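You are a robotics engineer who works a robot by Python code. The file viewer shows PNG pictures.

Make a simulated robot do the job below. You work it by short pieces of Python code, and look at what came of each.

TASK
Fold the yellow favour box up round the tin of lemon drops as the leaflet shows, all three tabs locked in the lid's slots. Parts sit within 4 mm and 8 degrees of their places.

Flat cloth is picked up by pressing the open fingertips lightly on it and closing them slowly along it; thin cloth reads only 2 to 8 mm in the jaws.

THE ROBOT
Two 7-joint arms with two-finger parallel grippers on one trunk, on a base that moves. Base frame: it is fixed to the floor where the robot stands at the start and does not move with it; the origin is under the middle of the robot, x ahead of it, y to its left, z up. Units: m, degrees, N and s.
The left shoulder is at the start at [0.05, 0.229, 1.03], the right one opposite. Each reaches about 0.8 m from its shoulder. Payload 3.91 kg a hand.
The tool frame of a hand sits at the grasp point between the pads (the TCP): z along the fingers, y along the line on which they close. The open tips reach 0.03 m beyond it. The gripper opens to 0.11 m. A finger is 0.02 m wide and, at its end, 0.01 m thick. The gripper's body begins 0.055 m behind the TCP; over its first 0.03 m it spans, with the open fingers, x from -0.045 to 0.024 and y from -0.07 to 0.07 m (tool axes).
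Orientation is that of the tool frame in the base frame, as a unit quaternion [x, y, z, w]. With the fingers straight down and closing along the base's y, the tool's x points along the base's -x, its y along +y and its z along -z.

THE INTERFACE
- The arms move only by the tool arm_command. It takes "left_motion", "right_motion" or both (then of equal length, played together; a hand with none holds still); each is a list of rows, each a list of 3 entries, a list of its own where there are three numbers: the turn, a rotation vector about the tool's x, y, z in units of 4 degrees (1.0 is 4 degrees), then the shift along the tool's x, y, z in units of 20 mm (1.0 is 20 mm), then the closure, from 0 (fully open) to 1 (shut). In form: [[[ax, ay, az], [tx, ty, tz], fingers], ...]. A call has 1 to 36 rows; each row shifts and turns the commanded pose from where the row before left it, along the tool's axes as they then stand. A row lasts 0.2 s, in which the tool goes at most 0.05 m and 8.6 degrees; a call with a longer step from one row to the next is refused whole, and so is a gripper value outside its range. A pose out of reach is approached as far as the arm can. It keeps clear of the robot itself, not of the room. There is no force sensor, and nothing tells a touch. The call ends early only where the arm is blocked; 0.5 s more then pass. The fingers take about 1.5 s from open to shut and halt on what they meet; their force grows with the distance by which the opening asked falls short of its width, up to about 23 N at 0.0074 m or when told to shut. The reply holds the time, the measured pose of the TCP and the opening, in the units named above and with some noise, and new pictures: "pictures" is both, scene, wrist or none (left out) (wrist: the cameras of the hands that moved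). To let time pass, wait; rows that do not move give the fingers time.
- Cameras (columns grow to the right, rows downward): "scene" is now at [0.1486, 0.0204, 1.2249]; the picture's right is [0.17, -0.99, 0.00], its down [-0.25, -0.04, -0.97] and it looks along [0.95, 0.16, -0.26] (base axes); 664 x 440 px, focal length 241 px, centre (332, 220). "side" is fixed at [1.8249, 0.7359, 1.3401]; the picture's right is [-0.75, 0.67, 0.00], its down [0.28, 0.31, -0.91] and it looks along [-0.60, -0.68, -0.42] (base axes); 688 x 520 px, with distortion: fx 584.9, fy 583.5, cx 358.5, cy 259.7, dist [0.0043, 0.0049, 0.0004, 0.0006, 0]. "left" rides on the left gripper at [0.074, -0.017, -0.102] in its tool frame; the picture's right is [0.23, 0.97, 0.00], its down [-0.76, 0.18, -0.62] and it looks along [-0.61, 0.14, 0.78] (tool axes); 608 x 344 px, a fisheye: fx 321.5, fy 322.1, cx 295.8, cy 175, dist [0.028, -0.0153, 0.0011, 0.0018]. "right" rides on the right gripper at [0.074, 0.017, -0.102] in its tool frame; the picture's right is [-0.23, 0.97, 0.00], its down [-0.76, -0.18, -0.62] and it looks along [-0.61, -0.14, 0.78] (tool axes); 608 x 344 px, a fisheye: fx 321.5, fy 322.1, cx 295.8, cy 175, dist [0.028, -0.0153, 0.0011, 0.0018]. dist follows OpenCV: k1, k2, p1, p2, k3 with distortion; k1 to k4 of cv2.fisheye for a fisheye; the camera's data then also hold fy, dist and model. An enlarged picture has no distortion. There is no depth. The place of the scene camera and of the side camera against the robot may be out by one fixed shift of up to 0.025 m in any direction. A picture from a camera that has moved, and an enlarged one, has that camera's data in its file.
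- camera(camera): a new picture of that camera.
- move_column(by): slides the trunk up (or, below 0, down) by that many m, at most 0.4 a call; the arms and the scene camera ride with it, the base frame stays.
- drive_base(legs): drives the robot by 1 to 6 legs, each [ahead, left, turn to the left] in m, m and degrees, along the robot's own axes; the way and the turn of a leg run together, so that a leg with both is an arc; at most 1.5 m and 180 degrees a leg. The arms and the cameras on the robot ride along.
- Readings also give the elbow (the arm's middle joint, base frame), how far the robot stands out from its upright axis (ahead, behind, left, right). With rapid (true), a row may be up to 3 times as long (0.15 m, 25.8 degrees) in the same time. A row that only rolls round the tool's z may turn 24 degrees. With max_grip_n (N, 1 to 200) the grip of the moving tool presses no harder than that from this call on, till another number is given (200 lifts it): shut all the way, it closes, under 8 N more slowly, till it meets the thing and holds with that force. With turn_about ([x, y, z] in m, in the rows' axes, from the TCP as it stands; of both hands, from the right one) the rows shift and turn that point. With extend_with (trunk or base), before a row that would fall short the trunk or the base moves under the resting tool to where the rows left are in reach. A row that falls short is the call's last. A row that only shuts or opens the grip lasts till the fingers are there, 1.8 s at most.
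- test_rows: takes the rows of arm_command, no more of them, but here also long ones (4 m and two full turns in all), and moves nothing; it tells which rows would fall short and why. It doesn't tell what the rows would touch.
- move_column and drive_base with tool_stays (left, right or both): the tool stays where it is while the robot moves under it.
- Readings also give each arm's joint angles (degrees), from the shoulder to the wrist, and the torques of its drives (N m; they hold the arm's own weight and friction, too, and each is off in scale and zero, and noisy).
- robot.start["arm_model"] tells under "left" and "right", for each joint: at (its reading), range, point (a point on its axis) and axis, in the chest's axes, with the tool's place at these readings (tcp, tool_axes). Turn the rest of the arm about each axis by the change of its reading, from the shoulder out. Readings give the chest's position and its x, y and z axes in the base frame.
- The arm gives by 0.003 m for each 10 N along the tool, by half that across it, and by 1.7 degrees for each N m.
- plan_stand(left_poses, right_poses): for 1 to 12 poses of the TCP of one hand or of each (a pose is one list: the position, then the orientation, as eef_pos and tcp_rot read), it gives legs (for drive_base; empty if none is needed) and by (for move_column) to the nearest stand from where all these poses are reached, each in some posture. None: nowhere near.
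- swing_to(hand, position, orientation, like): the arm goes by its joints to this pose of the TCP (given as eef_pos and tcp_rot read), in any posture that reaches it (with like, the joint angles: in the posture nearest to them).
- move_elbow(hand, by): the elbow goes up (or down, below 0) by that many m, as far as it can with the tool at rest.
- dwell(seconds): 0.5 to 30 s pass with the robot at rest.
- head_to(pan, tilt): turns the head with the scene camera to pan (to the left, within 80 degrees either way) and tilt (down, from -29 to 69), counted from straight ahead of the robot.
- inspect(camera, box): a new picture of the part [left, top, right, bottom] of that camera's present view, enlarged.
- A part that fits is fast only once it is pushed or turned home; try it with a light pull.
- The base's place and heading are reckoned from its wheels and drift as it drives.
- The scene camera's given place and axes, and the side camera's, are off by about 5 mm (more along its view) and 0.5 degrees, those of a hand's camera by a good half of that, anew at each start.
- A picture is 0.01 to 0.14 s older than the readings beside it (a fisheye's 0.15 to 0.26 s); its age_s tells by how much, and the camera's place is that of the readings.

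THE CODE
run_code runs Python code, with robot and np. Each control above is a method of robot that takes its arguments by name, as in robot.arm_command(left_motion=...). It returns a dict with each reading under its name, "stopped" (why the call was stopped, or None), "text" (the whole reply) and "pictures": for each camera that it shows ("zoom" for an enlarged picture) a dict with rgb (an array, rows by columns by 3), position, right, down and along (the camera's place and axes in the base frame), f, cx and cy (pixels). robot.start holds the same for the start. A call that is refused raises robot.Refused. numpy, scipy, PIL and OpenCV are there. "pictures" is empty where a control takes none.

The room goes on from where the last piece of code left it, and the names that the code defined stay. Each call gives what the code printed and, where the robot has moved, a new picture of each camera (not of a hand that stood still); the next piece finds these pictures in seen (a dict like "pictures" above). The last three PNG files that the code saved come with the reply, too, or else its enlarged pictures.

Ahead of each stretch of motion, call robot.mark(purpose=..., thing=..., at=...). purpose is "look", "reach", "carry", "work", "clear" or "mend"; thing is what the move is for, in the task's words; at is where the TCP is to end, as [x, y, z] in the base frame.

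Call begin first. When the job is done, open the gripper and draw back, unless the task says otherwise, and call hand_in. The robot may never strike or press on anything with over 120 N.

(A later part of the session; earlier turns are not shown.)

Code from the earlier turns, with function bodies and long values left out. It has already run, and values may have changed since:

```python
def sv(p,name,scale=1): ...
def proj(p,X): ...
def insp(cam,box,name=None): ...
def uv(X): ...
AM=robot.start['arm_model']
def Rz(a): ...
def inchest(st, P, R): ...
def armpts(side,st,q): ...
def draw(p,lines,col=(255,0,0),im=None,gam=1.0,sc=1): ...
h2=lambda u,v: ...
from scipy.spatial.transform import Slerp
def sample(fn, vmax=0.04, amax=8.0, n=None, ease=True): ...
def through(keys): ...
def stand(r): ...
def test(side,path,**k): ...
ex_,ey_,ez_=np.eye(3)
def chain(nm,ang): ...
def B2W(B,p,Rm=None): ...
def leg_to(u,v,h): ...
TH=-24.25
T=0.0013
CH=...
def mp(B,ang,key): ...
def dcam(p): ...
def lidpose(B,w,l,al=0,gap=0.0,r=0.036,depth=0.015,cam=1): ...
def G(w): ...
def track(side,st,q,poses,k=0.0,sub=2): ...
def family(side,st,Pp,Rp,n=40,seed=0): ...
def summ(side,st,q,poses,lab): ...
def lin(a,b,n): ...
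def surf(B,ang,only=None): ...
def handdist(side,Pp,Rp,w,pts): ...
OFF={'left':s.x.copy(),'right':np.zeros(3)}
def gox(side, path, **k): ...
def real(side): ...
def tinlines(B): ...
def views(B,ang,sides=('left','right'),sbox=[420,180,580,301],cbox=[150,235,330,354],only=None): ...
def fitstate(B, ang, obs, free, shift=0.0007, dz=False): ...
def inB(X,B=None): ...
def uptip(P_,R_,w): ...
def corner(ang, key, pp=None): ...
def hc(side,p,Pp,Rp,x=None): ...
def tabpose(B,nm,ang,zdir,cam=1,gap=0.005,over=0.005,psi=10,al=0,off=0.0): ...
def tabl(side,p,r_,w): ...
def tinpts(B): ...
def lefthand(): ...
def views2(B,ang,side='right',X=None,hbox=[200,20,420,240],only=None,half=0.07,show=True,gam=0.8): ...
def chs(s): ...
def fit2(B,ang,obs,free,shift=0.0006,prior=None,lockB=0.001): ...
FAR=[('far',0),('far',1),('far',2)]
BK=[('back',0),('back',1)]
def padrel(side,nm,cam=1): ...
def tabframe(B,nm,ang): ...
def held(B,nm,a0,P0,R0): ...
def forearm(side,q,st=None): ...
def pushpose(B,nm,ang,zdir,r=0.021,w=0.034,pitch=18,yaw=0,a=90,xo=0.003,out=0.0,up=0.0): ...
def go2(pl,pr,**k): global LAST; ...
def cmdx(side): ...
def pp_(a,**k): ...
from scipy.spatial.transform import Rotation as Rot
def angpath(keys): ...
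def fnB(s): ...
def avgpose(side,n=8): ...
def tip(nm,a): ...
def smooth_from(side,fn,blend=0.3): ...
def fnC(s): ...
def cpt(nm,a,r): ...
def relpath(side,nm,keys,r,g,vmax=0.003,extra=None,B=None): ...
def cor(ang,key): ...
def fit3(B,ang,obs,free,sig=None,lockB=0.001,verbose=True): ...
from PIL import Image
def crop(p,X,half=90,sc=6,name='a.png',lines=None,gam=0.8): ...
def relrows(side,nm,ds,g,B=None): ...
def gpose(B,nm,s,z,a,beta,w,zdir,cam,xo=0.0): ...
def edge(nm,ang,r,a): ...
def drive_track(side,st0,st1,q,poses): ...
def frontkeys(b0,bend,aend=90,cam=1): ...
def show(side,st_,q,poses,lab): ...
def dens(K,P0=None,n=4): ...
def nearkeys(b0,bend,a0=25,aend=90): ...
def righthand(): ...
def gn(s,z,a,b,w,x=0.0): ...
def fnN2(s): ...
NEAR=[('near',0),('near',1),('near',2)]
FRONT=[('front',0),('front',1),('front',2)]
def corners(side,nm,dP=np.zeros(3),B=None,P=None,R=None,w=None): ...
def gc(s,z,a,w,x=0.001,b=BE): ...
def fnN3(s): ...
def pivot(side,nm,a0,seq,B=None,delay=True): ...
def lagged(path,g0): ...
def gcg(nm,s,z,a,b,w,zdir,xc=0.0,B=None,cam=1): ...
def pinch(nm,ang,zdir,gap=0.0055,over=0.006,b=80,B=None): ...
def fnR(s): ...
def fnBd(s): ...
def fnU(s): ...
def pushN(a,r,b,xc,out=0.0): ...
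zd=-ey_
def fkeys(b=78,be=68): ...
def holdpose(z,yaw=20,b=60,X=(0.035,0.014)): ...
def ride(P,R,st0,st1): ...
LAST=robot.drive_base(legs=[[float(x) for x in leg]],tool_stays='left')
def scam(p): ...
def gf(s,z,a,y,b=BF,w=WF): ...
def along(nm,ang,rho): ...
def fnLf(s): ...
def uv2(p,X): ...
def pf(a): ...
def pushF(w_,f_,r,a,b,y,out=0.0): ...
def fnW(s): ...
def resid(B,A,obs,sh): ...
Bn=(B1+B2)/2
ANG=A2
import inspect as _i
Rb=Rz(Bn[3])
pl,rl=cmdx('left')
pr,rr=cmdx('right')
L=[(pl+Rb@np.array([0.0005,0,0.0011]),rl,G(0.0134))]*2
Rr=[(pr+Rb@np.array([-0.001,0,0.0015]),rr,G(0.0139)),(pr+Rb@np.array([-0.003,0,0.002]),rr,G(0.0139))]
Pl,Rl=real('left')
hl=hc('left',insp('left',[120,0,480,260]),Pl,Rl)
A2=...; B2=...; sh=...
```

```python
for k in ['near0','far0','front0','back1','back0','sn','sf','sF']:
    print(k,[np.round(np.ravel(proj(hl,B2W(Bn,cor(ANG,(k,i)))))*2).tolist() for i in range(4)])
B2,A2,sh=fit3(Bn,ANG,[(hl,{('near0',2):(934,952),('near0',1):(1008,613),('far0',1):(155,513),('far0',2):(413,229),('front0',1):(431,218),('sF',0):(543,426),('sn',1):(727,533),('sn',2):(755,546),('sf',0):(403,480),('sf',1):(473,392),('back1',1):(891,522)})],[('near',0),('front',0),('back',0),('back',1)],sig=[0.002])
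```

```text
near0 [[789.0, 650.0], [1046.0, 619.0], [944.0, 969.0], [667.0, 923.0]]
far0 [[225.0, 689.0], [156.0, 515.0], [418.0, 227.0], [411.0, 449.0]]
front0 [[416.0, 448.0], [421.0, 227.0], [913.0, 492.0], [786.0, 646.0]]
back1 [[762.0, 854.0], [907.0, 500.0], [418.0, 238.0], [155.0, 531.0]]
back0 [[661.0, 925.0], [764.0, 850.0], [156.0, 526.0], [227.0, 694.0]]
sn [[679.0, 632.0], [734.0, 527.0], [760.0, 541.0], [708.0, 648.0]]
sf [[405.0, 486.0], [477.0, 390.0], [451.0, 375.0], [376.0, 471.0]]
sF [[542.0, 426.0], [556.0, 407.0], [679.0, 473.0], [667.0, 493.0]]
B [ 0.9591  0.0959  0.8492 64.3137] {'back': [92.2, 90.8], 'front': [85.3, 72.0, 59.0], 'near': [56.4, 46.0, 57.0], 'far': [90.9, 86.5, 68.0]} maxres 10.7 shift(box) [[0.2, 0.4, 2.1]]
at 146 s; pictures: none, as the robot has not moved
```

```python
ANG['near']=[55,46,57]
BN=52; WN=0.032
def gn(s,z,a=90,w=WN,b=None,x=0.0): return gcg('near',s,z,a,BN if b is None else b,w,ex_,x)
pr,rr=cmdx('right'); of=Rb@CH['front'][0]
def rel(ds,dz): return pr+of*ds/1000+ez_*dz/1000
Ph,Rh=gn(0.106,0.100)
mid=Slerp([0,1],Rot.from_matrix([rr,Rh]))
keys=[(0,pr,rr,G(0.0139)),(0.10,rel(9,8),rr,G(0.0139)),(0.22,rel(22,17),rr,G(0.0139)),(0.36,rel(34,29),rr,G(0.0139)),
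      (0.50,B2W(Bn,np.array([-0.062,0.045,0.138])),mid(0.16).as_matrix(),G(0.018)),(0.78,B2W(Bn,np.array([-0.040,0.080,0.140])),mid(0.68).as_matrix(),G(0.028)),(1.0,Ph,Rh,G(WN))]
fn=through(keys)
def timed(fn,segs):
    out=[]
    for s0,s1,n in segs: out+=[fn(s) for s in np.linspace(s0,s1,n+1)[1:]]
    return out
S=[0.03,0.09,0.16,0.24,0.32,0.39,0.45,0.51,0.555,0.60,0.645,0.69,0.735,0.78,0.835,0.89,0.94,0.98,1.0]
path=[fn(s) for s in S]
rest={'back':ANG['back'],'far':ANG['far'],'near':[55,46,57],'front':[52,42,59]}
pn=surf(Bn,rest,['near']);pf=surf(Bn,rest,['front']);lh=lefthand()
pv=(pr,rr)
for s,(p,r_,g) in zip(S,path):
    w=0.11*(1-g)
    print(s,inB(p)[0],'step',round(np.linalg.norm(p-pv[0])*1000,1),round(np.degrees(Rot.from_matrix(pv[1].T@r_).magnitude()),1),'near',min(handdist('right',p,r_,w,pn).values()),'front',min(handdist('right',p,r_,w,pf).values()),'left',min(handdist('right',p,r_,w,lh).values())); pv=(p,r_)
push=[gn(*edge('near',[a,f,57],0.020,90)) for a,f in ((55,46),(65,50),(75,55),(85,65),(85,80),(90,89))]
for (p,r_) in push: print(inB(p)[0],handdist('right',p,r_,WN,pf),min(handdist('right',p,r_,WN,lh).values()),tabl('right',p,r_,WN))
Q=show('right',stand(LAST),LAST['right_joint angles'],[(p,r_) for p,r_,g in path]+push,'transit')
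print(Q.round().astype(int)[::2])
test('right',[(p-OFF['right'],r_,g) for p,r_,g in path]+[(p-OFF['right'],r_,G(WN)) for p,r_ in push])
```

```text
0.03 [-30.8  24.2  96.7] step 3.5 0.0 near -3.9 front 22.2 left 23.6
0.09 [-36.3  24.2 101.5] step 7.3 0.0 near -0.1 front 18.8 left 29.1
0.16 [-43.8  24.2 106.7] step 9.2 0.0 near 8.5 front 12.7 left 36.6
0.24 [-52.3  24.1 112.8] step 10.5 0.0 near 18.6 front 9.2 left 45.1
0.32 [-60.2  23.2 119.6] step 10.4 0.0 near 29.1 front 15.0 left 53.0
0.39 [-62.8  27.  126.7] step 8.5 3.1 near 38.7 front 22.0 left 59.4
0.45 [-63.   36.9 134.5] step 12.6 6.3 near 52.1 front 29.7 left 65.9
0.51 [-61.7  46.3 138.1] step 10.2 6.9 near 57.0 front 34.5 left 64.0
0.555 [-59.6  52.6 138.7] step 6.7 7.6 near 51.5 front 36.6 left 61.4
0.6 [-56.7  59.3 139.2] step 7.3 7.6 near 47.0 front 40.1 left 60.9
0.645 [-53.2  65.9 139.6] step 7.5 7.6 near 39.3 front 45.0 left 62.9
0.69 [-49.2  71.9 139.8] step 7.2 7.6 near 32.7 front 50.9 left 66.6
0.735 [-44.7  76.8 140. ] step 6.6 7.6 near 29.6 front 57.3 left 69.0
0.78 [-40.  80. 140.] step 5.7 7.6 near 29.4 front 61.2 left 65.4
0.835 [-34.2  82.7 138.8] step 6.5 7.3 near 28.1 front 65.3 left 59.3
0.89 [-28.6  85.4 135.7] step 7.0 7.3 near 26.7 front 68.9 left 52.8
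0.94 [-23.5  87.6 131.8] step 6.8 6.6 near 24.9 front 67.2 left 47.6
0.98 [-19.5  89.2 128.2] step 5.6 5.3 near 19.9 front 60.9 left 44.6
1.0 [-17.5  90.  126.3] step 2.8 2.7 near 17.4 front 58.3 left 43.6
[-17.5  80.5 101.1] {'body': 32.0, 'cam': 129.1, 'f+': 50.6, 'f-': 79.0} 27.8 117.4
[-17.5  65.5 105.7] {'body': 28.7, 'cam': 130.7, 'f+': 47.2, 'f-': 72.3} 16.5 80.6
[-17.5  49.9 107.1] {'body': 26.6, 'cam': 130.9, 'f+': 42.7, 'f-': 63.4} 12.8 82.0
[-17.5  33.6 104. ] {'body': 22.8, 'cam': 127.8, 'f+': 39.5, 'f-': 53.4} 13.5 78.9
[-17.5  31.5  99.2] {'body': 18.6, 'cam': 123.1, 'f+': 35.7, 'f-': 49.1} 10.9 74.1
[-17.5  24.7  94.6] {'body': 14.4, 'cam': 118.6, 'f+': 32.2, 'f-': 43.7} 12.8 69.6
transit margin [62, 48, 44, 31, 52, 31, 0] min|j6| 31.0 maxstep 19.0 fore 143.0 end [69, 25, -40, 63, 94, -84, -172]
[[  94   31  -99  103   23  -79  -87]
 [  95   34  -98  104   24  -78  -88]
 [  97   36  -98  106   26  -77  -90]
 [  99   42  -97  111   30  -69  -98]
 [ 101   49  -97  113   38  -55 -111]
 [ 105   53 -100  112   54  -40 -131]
 [ 108   53 -103  107   84  -31 -165]
 [  96   52  -88   99  107  -42 -172]
 [  83   46  -70   91  112  -58 -172]
 [  75   39  -56   84  109  -72 -172]
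 [  69   33  -47   78  102  -77 -172]
 [  70   27  -43   68   97  -82 -172]
 [  69   25  -40   63   94  -84 -172]]
right hand would fall short: row 14, 15, 16, 17, 18, 20, 21, 22, 23 (row 14: joint 7 at its end (1 is at the shoulder); short by 0.004 m and 5.0 degrees; another posture of the arm reaches the last pose; with extend_with the robot looks for a place from which the rows are in reach)
at 146 s; pictures: scene, side
```

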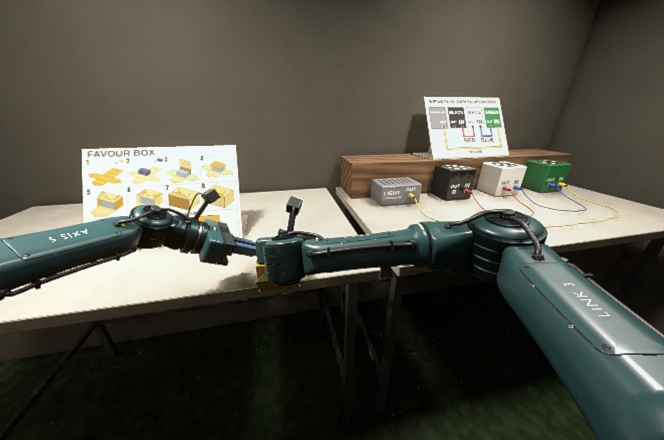

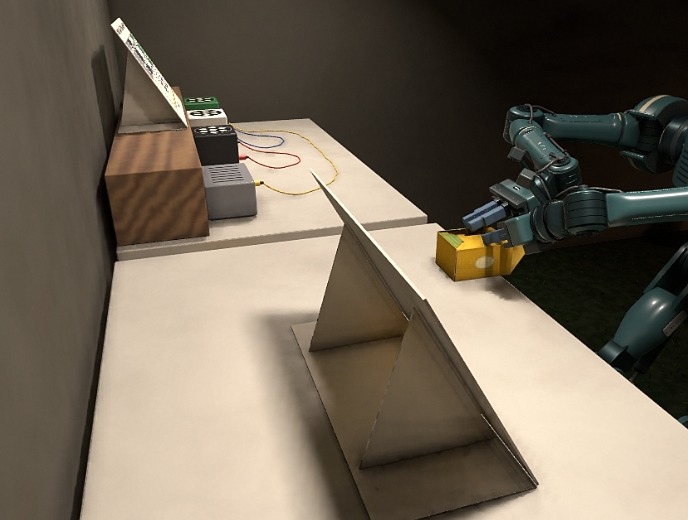

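```python
WN=0.0139; BN=64
def gN(s,z,b=None,x=0.0,w=WN):
    """fingers point at the far wall, jaws along x; (s,z)= lower tip edge"""
    b=np.radians(BN if b is None else b)
    zt=np.array([0,-np.sin(b),-np.cos(b)]); xt=np.array([0,-np.cos(b),np.sin(b)])
    R_=np.column_stack([xt,np.cross(zt,xt),zt])
    return B2W(Bn,np.array([x,s,z])-R_@np.array([-0.01,0,0.03]),R_)
def tipN(side='right'):
    p,r_=real(side); return inB(p+r_@np.array([-0.01,0,0.03]))[0]
def onflap(nm,ang,r): 
    c=cpt(nm,ang,r); return c@CH[nm][0],c[2]
Ph,Rh=gN(0.116,0.076)
print(np.degrees(Rot.from_matrix(rr.T@Rh).as_rotvec()))
mid=Slerp([0,1],Rot.from_matrix([rr,Rh]))
keys=[(0,pr,rr,G(WN)),(0.10,rel(9,8),rr,G(WN)),(0.22,rel(22,17),rr,G(WN)),(0.36,rel(34,28),rr,G(WN)),
      (0.50,B2W(Bn,np.array([-0.056,0.062,0.128])),mid(0.2).as_matrix(),G(WN)),(0.70,B2W(Bn,np.array([-0.022,0.118,0.124])),mid(0.7).as_matrix(),G(WN)),(0.85,B2W(Bn,np.array([-0.004,0.138,0.112])),Rh,G(WN)),(1.0,Ph,Rh,G(WN))]
fn=through(keys)
S=[0.04,0.11,0.19,0.28,0.37,0.45,0.53,0.61,0.70,0.80,0.92,1.0]
path=[fn(s) for s in S]; pv=(pr,rr)
for s,(p,r_,g) in zip(S,path):
    w=0.11*(1-g)
    print(s,inB(p)[0],'step',round(np.linalg.norm(p-pv[0])*1000,1),round(np.degrees(Rot.from_matrix(pv[1].T@r_).magnitude()),1),'near',min(handdist('right',p,r_,w,pn).values()),'front',min(handdist('right',p,r_,w,pf).values()),'left',min(handdist('right',p,r_,w,lh).values())); pv=(p,r_)
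push=[gN(*onflap('near',[a,f,57],0.020)) for a,f in ((55,46),(65,50),(75,55),(85,65),(85,80),(90,89))]
for (p,r_) in push: print(inB(p)[0],handdist('right',p,r_,WN,pf),handdist('right',p,r_,WN,lh),tabl('right',p,r_,WN))
Q=show('right',stand(LAST),LAST['right_joint angles'],[(p,r_) for p,r_,g in path]+push,'transit')
print(Q.round().astype(int)[::2])
test('right',[(p-OFF['right'],r_,g) for p,r_,g in path]+[(p-OFF['right'],r_,G(WN)) for p,r_ in push])
```

```text
[ 0.208  -3.97    0.0816]
0.04 [-31.7  24.2  97.5] step 4.7 0.0 near -3.6 front 21.6 left 24.5
0.11 [-38.3  24.2 103. ] step 8.6 0.0 near 2.1 front 17.8 left 31.1
0.19 [-47.2  24.2 109. ] step 10.7 0.0 near 12.3 front 10.2 left 40.0
0.28 [-56.5  23.4 116.3] step 11.9 0.0 near 24.1 front 11.7 left 49.3
0.37 [-62.5  25.1 122.8] step 9.0 0.1 near 32.8 front 18.2 left 55.4
0.45 [-60.   46.2 126.9] step 21.6 0.5 near 39.9 front 25.8 left 53.0
0.53 [-52.5  70.5 127.9] step 25.5 0.6 near 38.5 front 35.4 left 51.6
0.61 [-38.3  95.3 126.6] step 28.6 0.8 near 25.6 front 56.3 left 56.2
0.7 [-22. 118. 124.] step 28.1 0.9 near 20.1 front 77.0 left 61.8
0.8 [ -8.  134.3 116.7] step 22.8 0.8 near 22.1 front 90.5 left 53.9
0.92 [ -1.6 139.  105.8] step 13.5 0.4 near 21.1 front 92.0 left 54.7
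1.0 [ -0.  138.6  98.1] step 7.8 0.0 near 17.4 front 89.1 left 57.2
[  0.  119.   96.9] {'body': 129.4, 'cam': 188.7, 'f+': 77.4, 'f-': 94.8} {'body': 53.3, 'cam': 113.1, 'f+': 65.8, 'f-': 51.2} 99
[ -0.  104.1 101.5] {'body': 118.1, 'cam': 182.2, 'f+': 74.0, 'f-': 92.7} {'body': 39.1, 'cam': 106.3, 'f+': 53.6, 'f-': 43.0} 99
[  0.   88.5 102.9] {'body': 105.1, 'cam': 172.4, 'f+': 71.7, 'f-': 91.0} {'body': 26.1, 'cam': 99.1, 'f+': 41.7, 'f-': 29.6} 99
[ 0.  72.2 99.7] {'body': 89.9, 'cam': 159.7, 'f+': 65.8, 'f-': 87.8} {'body': 13.9, 'cam': 90.8, 'f+': 30.2, 'f-': 17.8} 96.9
[-0. 70. 95.] {'body': 85.5, 'cam': 154.9, 'f+': 64.1, 'f-': 85.9} {'body': 9.9, 'cam': 87.1, 'f+': 28.1, 'f-': 13.8} 92.1
[-0.  63.3 90.4] {'body': 77.5, 'cam': 147.4, 'f+': 61.0, 'f-': 83.1} {'body': 2.3, 'cam': 82.4, 'f+': 25.1, 'f-': 5.7} 69.6
transit margin [72, 49, 48, 23, 133, 16, 82] min|j6| 77.0 maxstep 5.0 fore 184.0 end [94, 27, -98, 106, 28, -85, -85]
[[ 94  31 -99 103  23 -79 -87]
 [ 95  34 -98 105  24 -78 -89]
 [ 97  37 -97 106  26 -77 -90]
 [ 98  37 -96 115  28 -85 -88]
 [ 98  31 -95 120  31 -95 -83]
 [ 96  27 -96 120  31 -99 -79]
 [ 95  27 -97 117  29 -95 -81]
 [ 96  27 -97 111  29 -90 -84]
 [ 95  27 -97 107  28 -87 -85]]
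every row is in reach
at 146 s; pictures: scene, side
```

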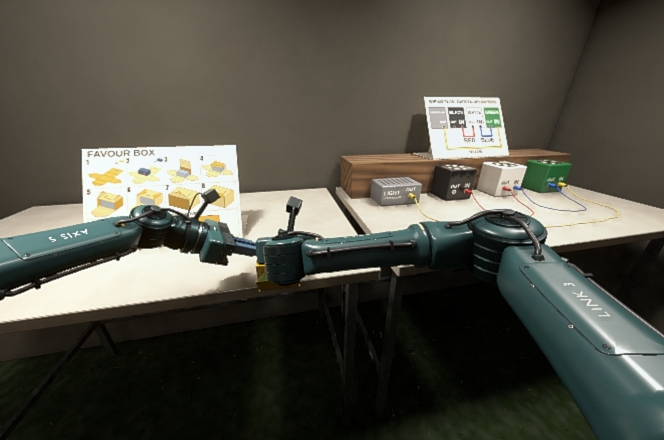

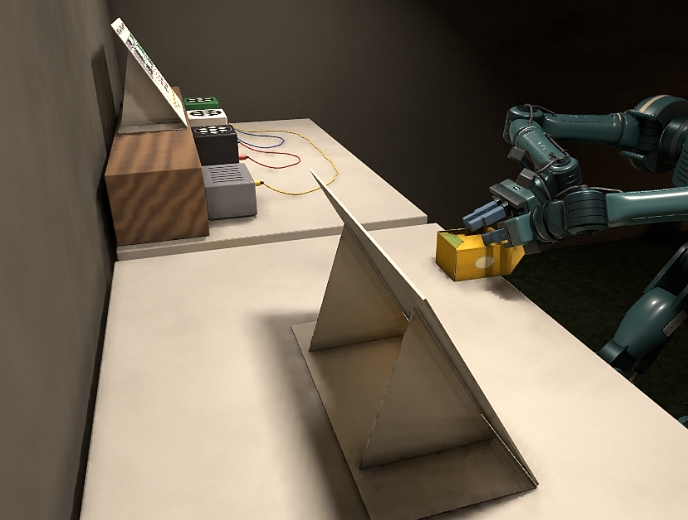

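```python
pl,rl=cmdx('left')
sh_=Rb@np.array([0.006,-0.013,0]); up_=ez_*0.0045
Lp=[(pl,rl,G(0.0134))]*5+[(pl+up_*0.8,rl,G(0.0134)),(pl+up_+sh_*0.25,rl,G(0.0134)),(pl+up_+sh_*0.7,rl,G(0.0134)),(pl+up_*0.8+sh_,rl,G(0.0134)),(pl+up_*0.35+sh_,rl,G(0.0134)),(pl+sh_-ez_*0.0002,rl,G(0.0134))]
lh2=lh+sh_
print([handdist('right',p,r_,WN,lh2) for p,r_ in push[-2:]])
test('left',[(p-OFF['left'],r_,g) for p,r_,g in Lp])
robot.mark(purpose='mend',thing='near flap, whose tab popped out of its slot',at=[float(x) for x in path[-1][0]-OFF['right']])
go2(Lp,path)
print(LAST['t'],tipN(), inB(real('left')[0]), inB(cmdx('left')[0]))
ANG['front']=[52,42,59]
sd,sc,h=views2(Bn,ANG,side='right',hbox=[170,20,430,240],X=np.array(Bn[:3])+[0,0,0.04],half=0.14,show=True)
```

```text
[{'body': 22.4, 'cam': 96.0, 'f+': 39.8, 'f-': 26.3}, {'body': 15.3, 'cam': 90.9, 'f+': 35.3, 'f-': 18.8}]
every row is in reach
stopped None
left [0.9752 0.1512 0.9383] err mm [0.1 1.  1.1] w 0.0133 [98.2, 10.8, -111.1, 46.8, -13.3, 48.7, -73.5]
right [0.8383 0.1567 0.9472] err mm [ 2.4  2.8 -1.5] w 0.0132 [95.9, 25.8, -96.7, 118.9, 30.2, -97.8, -78.8]
148.9 [  3.6 115.1  74.4] [[58.9  9.8 87.9]] [[58.   9.5 86.9]]
at 149 s; pictures: scene, right, left, side, a.png, b.png, c.png
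```

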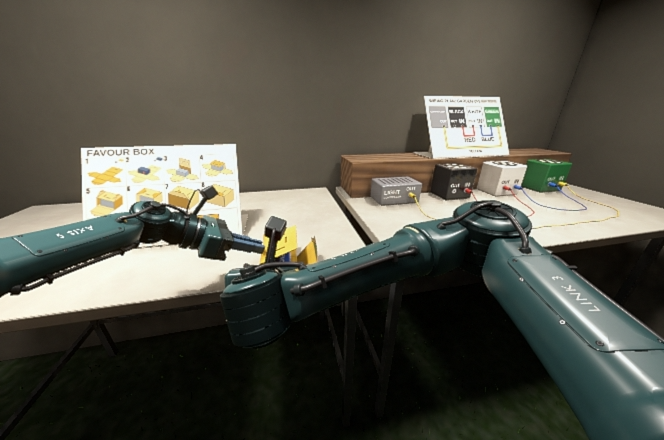

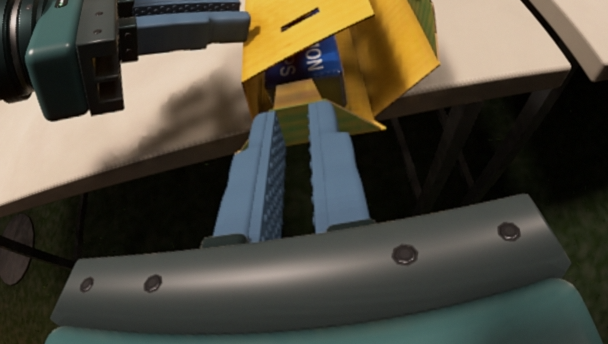

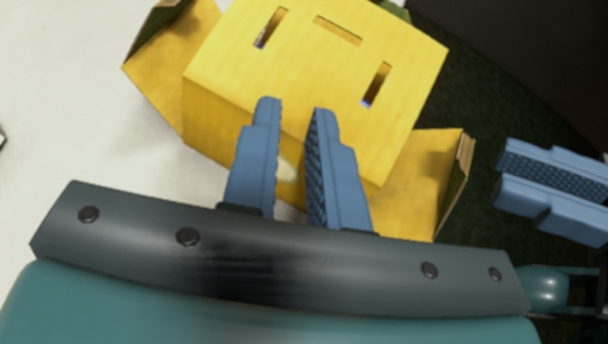

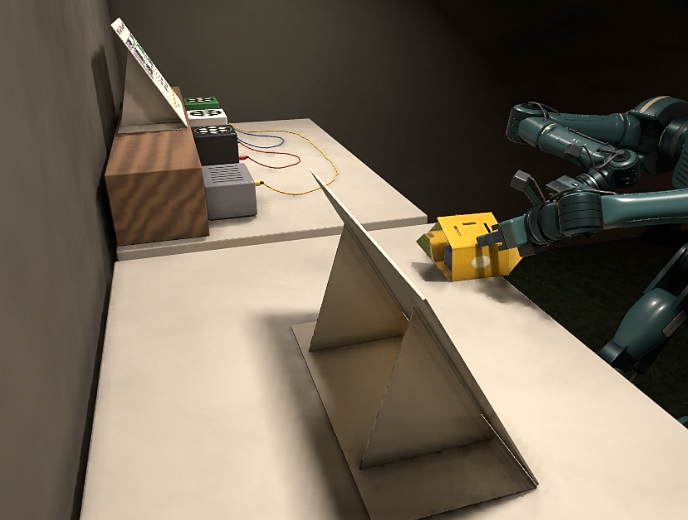

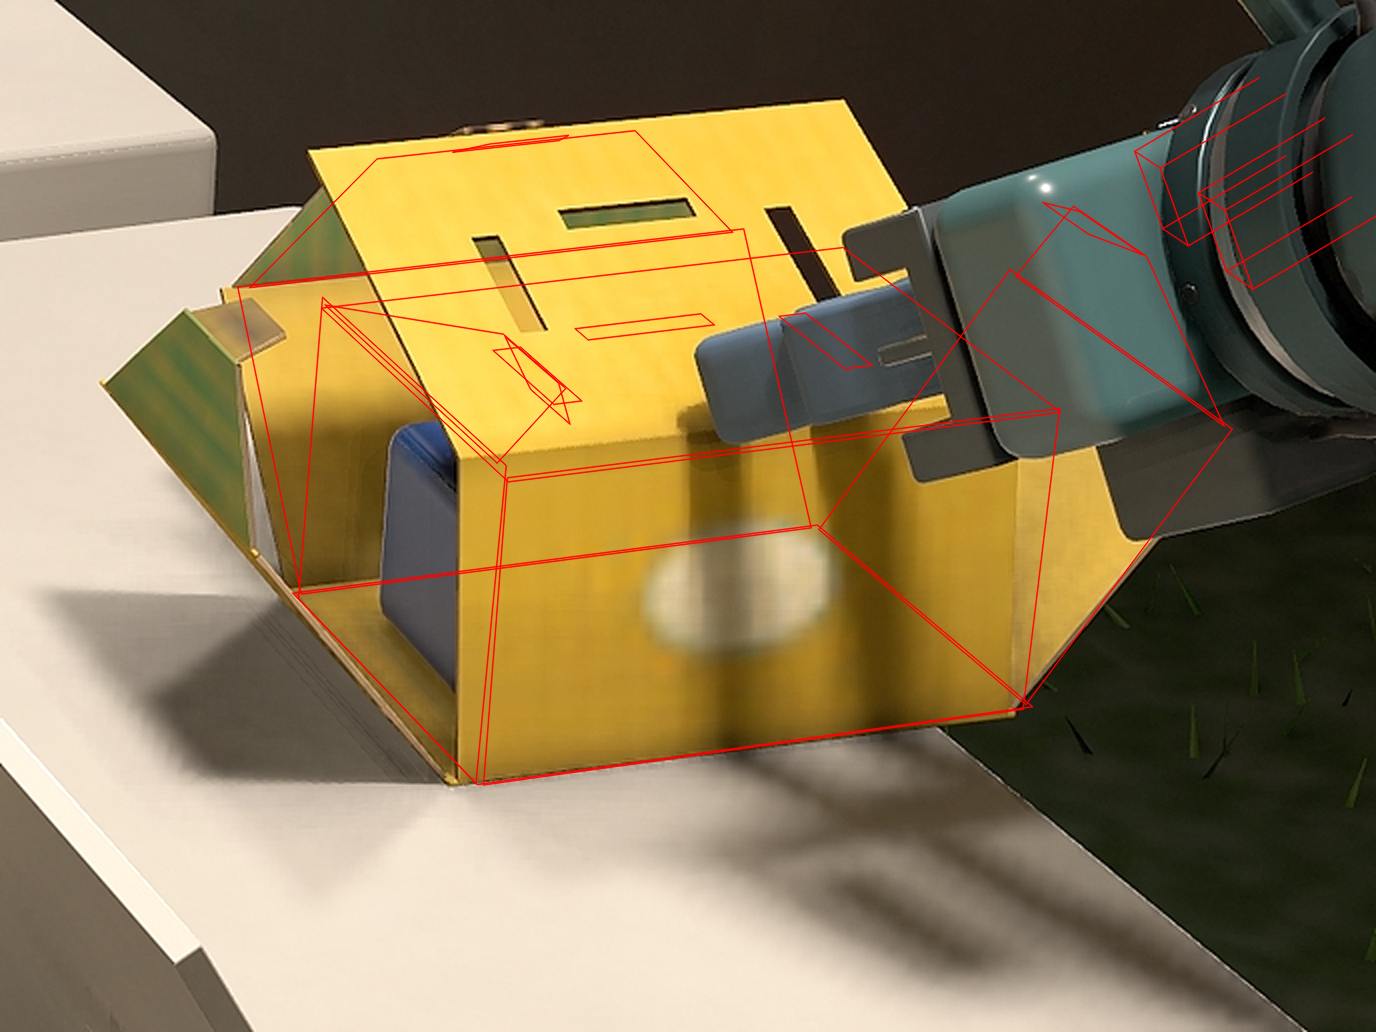

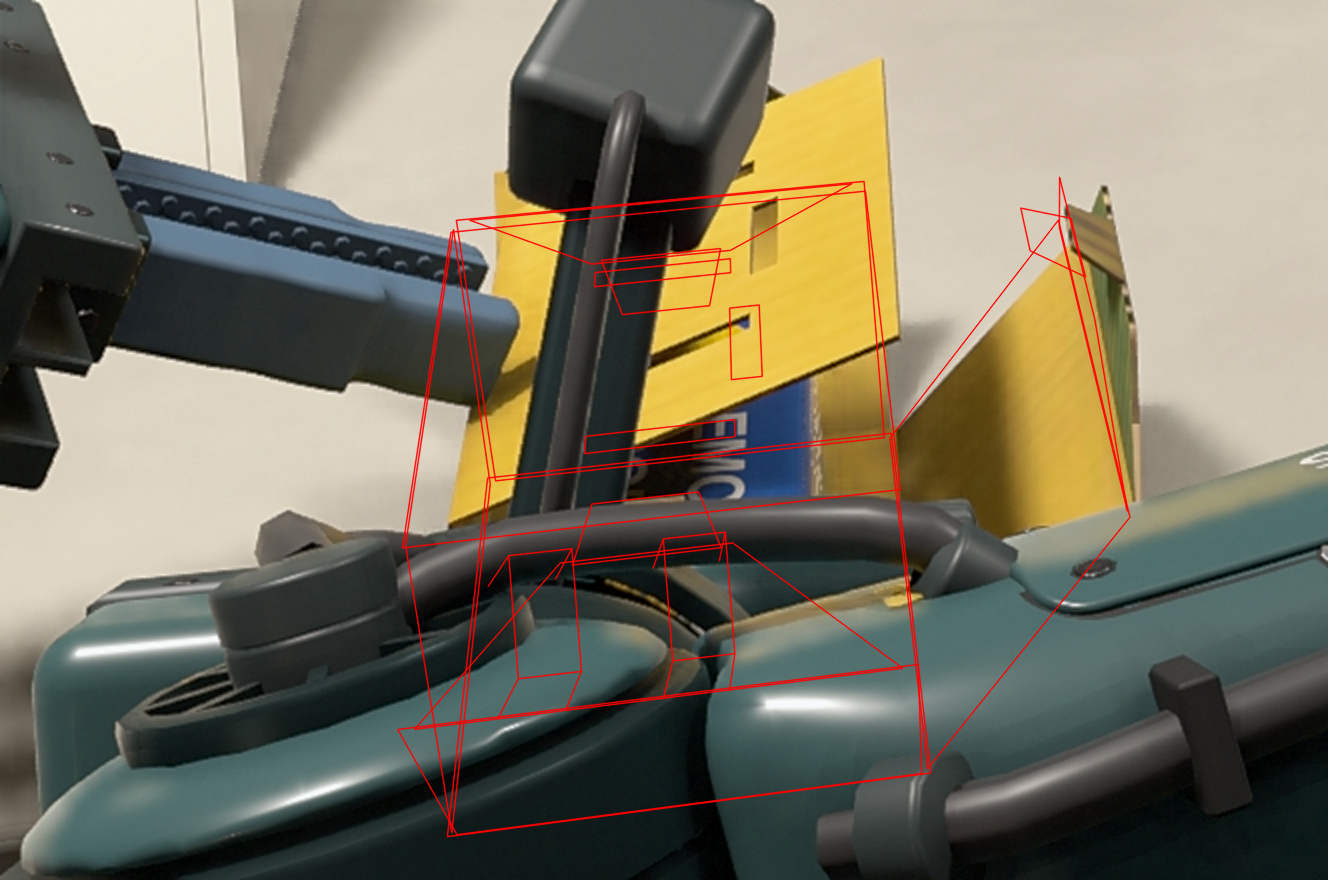

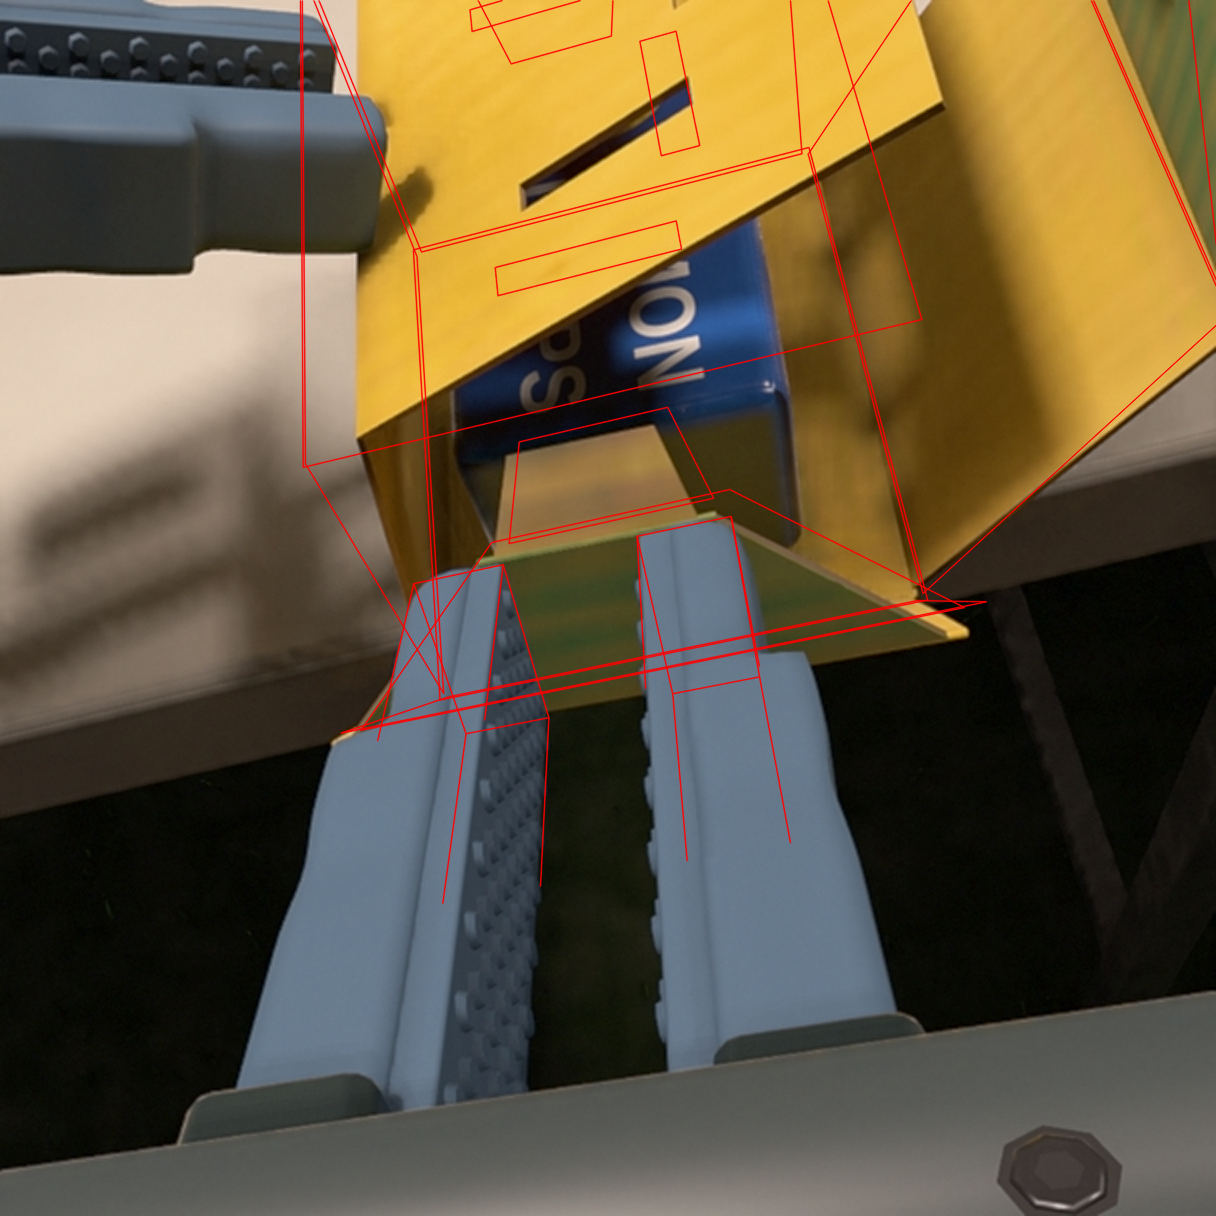

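```python
import linecache,re
fn0=gox.__code__.co_filename; print(fn0, gN.__code__.co_filename)
keys_=[k for k in linecache.cache if k[:5]==fn0[:5]]
print(len(keys_))
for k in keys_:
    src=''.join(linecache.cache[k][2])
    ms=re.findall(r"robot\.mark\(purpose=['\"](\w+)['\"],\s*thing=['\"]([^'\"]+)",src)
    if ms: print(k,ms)
```

```text
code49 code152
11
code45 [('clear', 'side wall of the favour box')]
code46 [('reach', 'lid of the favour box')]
at 149 s; pictures: none, as the robot has not moved
```

```python
ANG={'back':[96,63],'front':[48,40,59],'near':[52,46,57],'far':[53,46,62]}
for p_,nm_ in ((sd,'sd'),(sc,'sc'),(h,'h')):
    print(nm_)
    for k in ['base','far0','far1','far2','front0','front1','front2','back1','near0','near1','near2','sF','sf','sn']:
        print('  ',k,[np.round(np.ravel(proj(p_,B2W(Bn,cor(ANG,(k,i)))))*2).astype(int).tolist() for i in range(4)])
print(np.array(AM['left']['range']),np.array(AM['right']['range']))
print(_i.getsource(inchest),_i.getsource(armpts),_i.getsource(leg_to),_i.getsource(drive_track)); print(stand(LAST),TH,uv(Bn[:3]))
print(np.linalg.norm(np.diff(np.array(armpts('left',stand(LAST),LAST['left_joint angles'])),axis=0),axis=1))
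```

```text
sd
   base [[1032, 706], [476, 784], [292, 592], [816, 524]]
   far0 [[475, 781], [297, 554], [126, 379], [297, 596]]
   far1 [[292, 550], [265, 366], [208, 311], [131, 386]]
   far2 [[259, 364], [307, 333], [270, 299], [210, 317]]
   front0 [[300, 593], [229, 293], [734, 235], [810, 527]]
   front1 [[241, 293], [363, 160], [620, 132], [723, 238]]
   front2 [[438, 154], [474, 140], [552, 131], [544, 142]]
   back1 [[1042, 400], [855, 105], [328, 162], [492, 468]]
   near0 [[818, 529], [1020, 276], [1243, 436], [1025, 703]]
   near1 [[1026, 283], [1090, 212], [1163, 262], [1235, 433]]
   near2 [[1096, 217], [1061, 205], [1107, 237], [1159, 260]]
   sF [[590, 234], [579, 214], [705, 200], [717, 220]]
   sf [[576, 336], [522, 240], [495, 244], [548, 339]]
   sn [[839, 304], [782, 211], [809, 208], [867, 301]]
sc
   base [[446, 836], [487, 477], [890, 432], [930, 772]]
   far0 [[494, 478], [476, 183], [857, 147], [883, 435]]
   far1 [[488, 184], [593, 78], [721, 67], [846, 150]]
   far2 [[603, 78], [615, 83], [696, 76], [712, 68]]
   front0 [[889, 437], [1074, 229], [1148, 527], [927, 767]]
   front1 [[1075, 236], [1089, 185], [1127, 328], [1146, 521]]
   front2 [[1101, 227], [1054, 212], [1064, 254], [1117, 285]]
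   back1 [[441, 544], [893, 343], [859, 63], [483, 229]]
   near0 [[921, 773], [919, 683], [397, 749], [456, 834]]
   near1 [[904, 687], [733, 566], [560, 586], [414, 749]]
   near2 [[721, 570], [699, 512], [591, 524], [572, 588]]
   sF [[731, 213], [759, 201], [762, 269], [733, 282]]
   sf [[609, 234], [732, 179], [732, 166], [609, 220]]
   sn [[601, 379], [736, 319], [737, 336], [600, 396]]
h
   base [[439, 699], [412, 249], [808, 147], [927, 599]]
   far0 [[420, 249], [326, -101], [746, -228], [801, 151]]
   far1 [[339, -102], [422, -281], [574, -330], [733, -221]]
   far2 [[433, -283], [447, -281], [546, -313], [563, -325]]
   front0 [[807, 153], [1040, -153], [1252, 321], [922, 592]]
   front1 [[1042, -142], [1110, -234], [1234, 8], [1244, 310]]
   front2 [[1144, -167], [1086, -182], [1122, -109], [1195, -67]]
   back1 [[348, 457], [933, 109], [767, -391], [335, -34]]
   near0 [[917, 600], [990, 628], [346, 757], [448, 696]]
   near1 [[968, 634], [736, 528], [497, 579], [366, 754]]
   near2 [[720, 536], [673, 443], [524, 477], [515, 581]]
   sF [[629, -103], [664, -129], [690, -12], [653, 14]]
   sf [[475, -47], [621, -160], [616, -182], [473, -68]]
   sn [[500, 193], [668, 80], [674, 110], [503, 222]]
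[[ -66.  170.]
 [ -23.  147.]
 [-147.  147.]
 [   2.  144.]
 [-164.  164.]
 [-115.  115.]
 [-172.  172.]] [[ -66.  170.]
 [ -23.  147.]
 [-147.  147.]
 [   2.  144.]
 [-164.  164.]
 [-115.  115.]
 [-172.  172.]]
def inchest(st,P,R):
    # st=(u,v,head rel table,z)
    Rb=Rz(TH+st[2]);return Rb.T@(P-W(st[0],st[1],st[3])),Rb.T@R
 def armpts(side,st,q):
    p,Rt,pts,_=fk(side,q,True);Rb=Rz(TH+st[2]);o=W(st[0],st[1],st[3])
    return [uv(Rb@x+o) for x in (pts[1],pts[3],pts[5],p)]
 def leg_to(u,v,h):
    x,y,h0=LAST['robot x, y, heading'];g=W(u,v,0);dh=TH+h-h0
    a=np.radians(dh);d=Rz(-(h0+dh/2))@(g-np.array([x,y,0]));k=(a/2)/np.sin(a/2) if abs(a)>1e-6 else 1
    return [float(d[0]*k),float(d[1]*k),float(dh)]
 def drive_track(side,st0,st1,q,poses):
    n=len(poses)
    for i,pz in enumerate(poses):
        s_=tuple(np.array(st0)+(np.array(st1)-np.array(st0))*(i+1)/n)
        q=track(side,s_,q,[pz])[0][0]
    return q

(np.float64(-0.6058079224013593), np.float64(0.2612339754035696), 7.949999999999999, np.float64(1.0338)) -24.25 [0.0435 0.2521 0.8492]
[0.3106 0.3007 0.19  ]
at 149 s; pictures: none, as the robot has not moved
```

```python
obs=[(sd,{('base',0):(1016,714),('base',1):(452,783),('far0',1,'m'):(254,552),('far0',2,'m'):(102,384),('far1',1,'m'):(240,362),('far1',2,'m'):(186,311),('far2',1,'o'):(286,334),('far2',2,'o'):(251,299),
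  ('front0',1,'m'):(221,291),('back1',1,'o'):(845,100),('back1',2,'o'):(309,151),('back1',3,'o'):(458,458),('sF',0):(567,229),('sF',1):(558,210),('sF',2):(687,198),('sF',3):(696,215),('sf',0):(548,329),('sf',1):(498,236),('sf',2):(472,238),('sn',1):(765,209),('sn',2):(791,207)}),
 (sc,{('back1',1,'o'):(900,338),('back1',2,'o'):(883,58),('back1',0,'o'):(448,524),('sF',0):(751,208),('sF',1):(778,197),('sF',2):(777,263),('sF',3):(750,274),('front1',1,'m'):(1105,186),('front1',2,'m'):(1135,325),('front2',1,'o'):(1068,204),('front2',2,'o'):(1072,249),('base',2):(893,432)}),
 (h,{('near0',1,'m'):(968,634),('near0',2,'m'):(333,743),('near1',1,'m'):(716,514),('near1',2,'m'):(478,562),('near2',1,'o'):(653,425),('near2',2,'o'):(505,455),('back1',1,'o'):(944,103),('back1',0,'o'):(358,438),('sn',0):(520,185),('sn',1):(688,77),('base',3):(918,592)})]
B1,A1,sh=fit3(Bn,ANG,obs,FAR+NEAR+FRONT+BK,sig=[0.0004,0.0015,0.003],lockB=0.02)
print(inB(B1[:3]),B1[3]-Bn[3])
for (p_,ob),s_ in zip(obs,sh):
    print({k[:2]:np.round(np.ravel(proj(p_,B2W(B1,cor(A1,k))-s_))-np.array(h2(*v)),1).tolist() for k,v in ob.items()})
```

```text
B [ 0.9616  0.0952  0.8492 62.8432] {'back': [98.8, 60.4], 'front': [47.9, 36.5, 63.1], 'near': [51.9, 50.1, 53.1], 'far': [51.7, 51.1, 63.9]} maxres 2.7 shift(box) [[0.0, 0.0, -0.4], [-0.1, -0.1, 0.2], [0.4, -0.6, 1.2]]
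[[-0.1 -3.6  0. ]] -1.7140915756553028
{('base', 0): [-1.0, -1.5], ('base', 1): [-1.5, -1.0], ('far0', 1): [1.9, 2.0], ('far0', 2): [-0.1, -2.1], ('far1', 1): [-0.5, 2.0], ('far1', 2): [0.4, -0.1], ('far2', 1): [-0.4, -0.1], ('far2', 2): [0.3, 0.2], ('front0', 1): [0.3, -0.6], ('back1', 1): [-1.0, 0.1], ('back1', 2): [0.1, 0.3], ('back1', 3): [1.1, -0.9], ('sF', 0): [0.7, 0.6], ('sF', 1): [-0.1, 0.2], ('sF', 2): [-0.5, -0.2], ('sF', 3): [0.5, 1.1], ('sf', 0): [0.5, 0.8], ('sf', 1): [0.8, -0.1], ('sf', 2): [-0.2, 0.3], ('sn', 1): [-1.0, 0.1], ('sn', 2): [-0.4, -0.3]}
{('back1', 1): [-0.5, -1.3], ('back1', 2): [-1.5, -0.8], ('back1', 0): [0.4, 1.0], ('sF', 0): [-0.2, 0.2], ('sF', 1): [-0.2, 0.0], ('sF', 2): [0.1, 0.9], ('sF', 3): [-0.5, 1.4], ('front1', 1): [-0.4, -0.9], ('front1', 2): [-0.2, 0.9], ('front2', 1): [-0.7, 0.8], ('front2', 2): [1.2, -0.4], ('base', 2): [2.6, -2.3]}
{('near0', 1): [-0.6, -0.5], ('near0', 2): [0.2, 0.4], ('near1', 1): [-1.6, 0.8], ('near1', 2): [0.7, -0.4], ('near2', 1): [-0.3, -0.2], ('near2', 2): [0.3, 0.1], ('back1', 1): [-0.0, -0.2], ('back1', 0): [0.0, -1.0], ('sn', 0): [0.8, -0.7], ('sn', 1): [0.9, -0.4], ('base', 3): [-0.3, 2.7]}
at 149 s; pictures: none, as the robot has not moved
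```

```python
Bn,ANG=B1,A1; Rb=Rz(Bn[3]); print(sh[2]@Rb*1000)
def crimp(nm,wall,a,b,w,zdir,u=-0.004,gapA=0.0,xc=0.0,B=None):
    """outer finger's corner on the wall's outer face, u along the pad from the hinge; gapA = stand-off"""
    o=CH[nm][0]; pts,ds=chain(nm,[wall,0,0]); H=np.array([pts[1]@o,pts[1][2]])
    ar,wr=np.radians([a,wall]); up=np.array([np.cos(ar),np.sin(ar)]); yA=np.array([np.sin(ar),-np.cos(ar)])
    off=T/2+max(0,-u)*max(0,np.tan(wr-ar))
    c=H+u*up+(off+gapA)*yA
    return gcg(nm,c[0],c[1],a,b,w,zdir,xc,B)
def tipgeo(nm,ang,a):
    o=CH[nm][0]; pts,ds=chain(nm,ang); ar=np.radians(a); up=np.cos(ar)*o+np.sin(ar)*ez_; n=-np.sin(ar)*o+np.cos(ar)*ez_
    return np.round([[(p-pts[1])@n*1000,(p-pts[1])@up*1000] for p in pts[2:]],1).tolist()
AF,BF_=35,60
print(tipgeo('front',ANG['front'],AF))
W0=0.047
Pe,Re=crimp('front',ANG['front'][0],AF,BF_,W0,zd,gapA=0.005)
p0,r0=real('right'); sl=Slerp([0,1],Rot.from_matrix([r0,Re]))
keys=[(0,p0,r0,G(0.0139)),(0.35,B2W(Bn,np.array([-0.055,0.142,0.106])),sl(0.45).as_matrix(),G(W0)),(0.72,Pe-Re[:,2]*0.058,Re,G(W0)),(1,Pe,Re,G(W0))]
pA=sample(through(keys),vmax=0.022,amax=7.5)
pts=surf(Bn,ANG); lh=lefthand()
for p,r_,g in pA: print(inB(p)[0],handdist('right',p,r_,0.11*(1-g),pts),min(handdist('right',p,r_,0.11*(1-g),lh).values()),tabl('right',p,r_,0.11*(1-g)))
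Q=show('right',stand(LAST),LAST['right_joint angles'],[(p,r_) for p,r_,g in pA],'to crimp'); QRc=Q[-1]
test('right',[(p-OFF['right'],r_,g) for p,r_,g in pA])
```

```text
[ 0.3572 -0.6116  1.2183]
[[20.5, 17.6], [31.4, 13.1]]
[ -8.3 145.5  99.4] {'body': 107.6, 'cam': 156.7, 'f+': 22.6, 'f-': 23.4} 69.9 99
[-24.3 149.3 103.4] {'body': 113.9, 'cam': 163.7, 'f+': 30.8, 'f-': 29.8} 77.0 99
[-40.8 147.5 105.5] {'body': 116.1, 'cam': 169.0, 'f+': 34.6, 'f-': 31.3} 84.7 99
[-57.1 140.9 106. ] {'body': 114.1, 'cam': 173.7, 'f+': 36.5, 'f-': 30.6} 93.5 99
[-74.2 128.7 104.5] {'body': 106.9, 'cam': 172.3, 'f+': 42.6, 'f-': 32.6} 105.8 99
[-90.4 114.8 102.1] {'body': 99.0, 'cam': 171.4, 'f+': 38.6, 'f-': 34.3} 106.4 99
[-105.4   99.7   98.9] {'body': 92.6, 'cam': 172.2, 'f+': 30.1, 'f-': 27.4} 108.5 99
[-118.    82.8   94.8] {'body': 87.8, 'cam': 167.0, 'f+': 28.2, 'f-': 31.4} 112.4 99
[-119.    67.5   89.6] {'body': 79.5, 'cam': 156.3, 'f+': 22.5, 'f-': 25.9} 109.5 59.8
[-110.6   48.8   83.2] {'body': 62.8, 'cam': 137.4, 'f+': 14.7, 'f-': 18.3} 97.0 43.4
[-101.5   30.2   77.3] {'body': 42.7, 'cam': 119.2, 'f+': 7.6, 'f-': 8.9} 87.4 37.6
[-96.8  21.   74.4] {'body': 32.0, 'cam': 110.6, 'f+': 6.1, 'f-': 9.3} 84.2 34.7
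to crimp margin [75, 51, 52, 13, 134, 17, 96] min|j6| 42.0 maxstep 8.0 fore 148.0 end [77, 55, -84, 110, 14, -42, -47]
every row is in reach
at 149 s; pictures: scene, side
```

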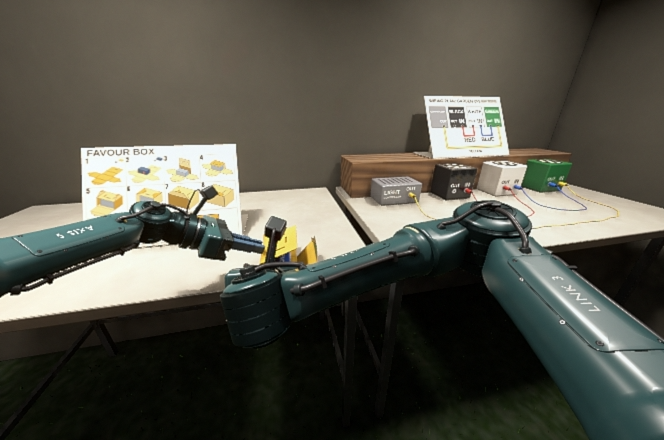

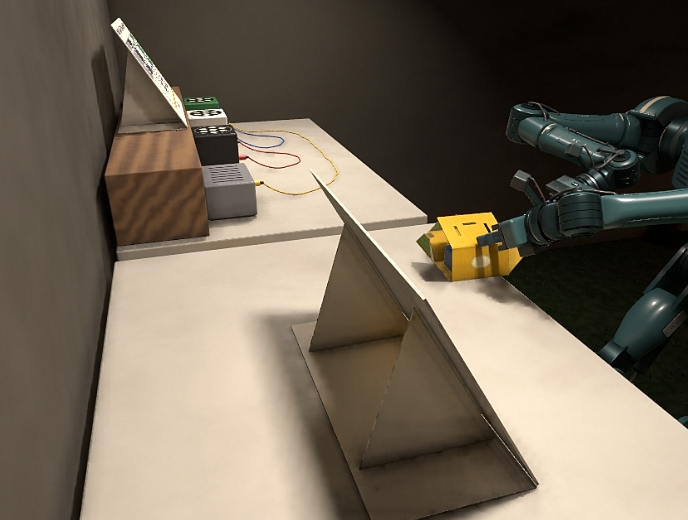

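```python
robot.mark(purpose='mend',thing='front tab (crease it square so that it can lock)',at=[float(x) for x in Pe-OFF['right']])
gox('right',pA,max_grip_n=15)
Xc=B2W(Bn,np.array([-0.088,0,0.066]))
sd,sc,h=views2(Bn,ANG,side='right',hbox=[190,50,410,270],X=Xc,half=0.07,show=True,only=['front','back1'])
```

```text
right rows 12 stopped None t 152.3 P [0.9002 0.015  0.9257] err mm [-1.2 -1.1  0.7] deg [-0.2  0.  -0.2] w 0.0473 q [75.8, 53.8, -82.8, 108.3, 14.4, -42.0, -48.5]
at 152 s; pictures: scene, right, side, a.png, b.png, c.png
```

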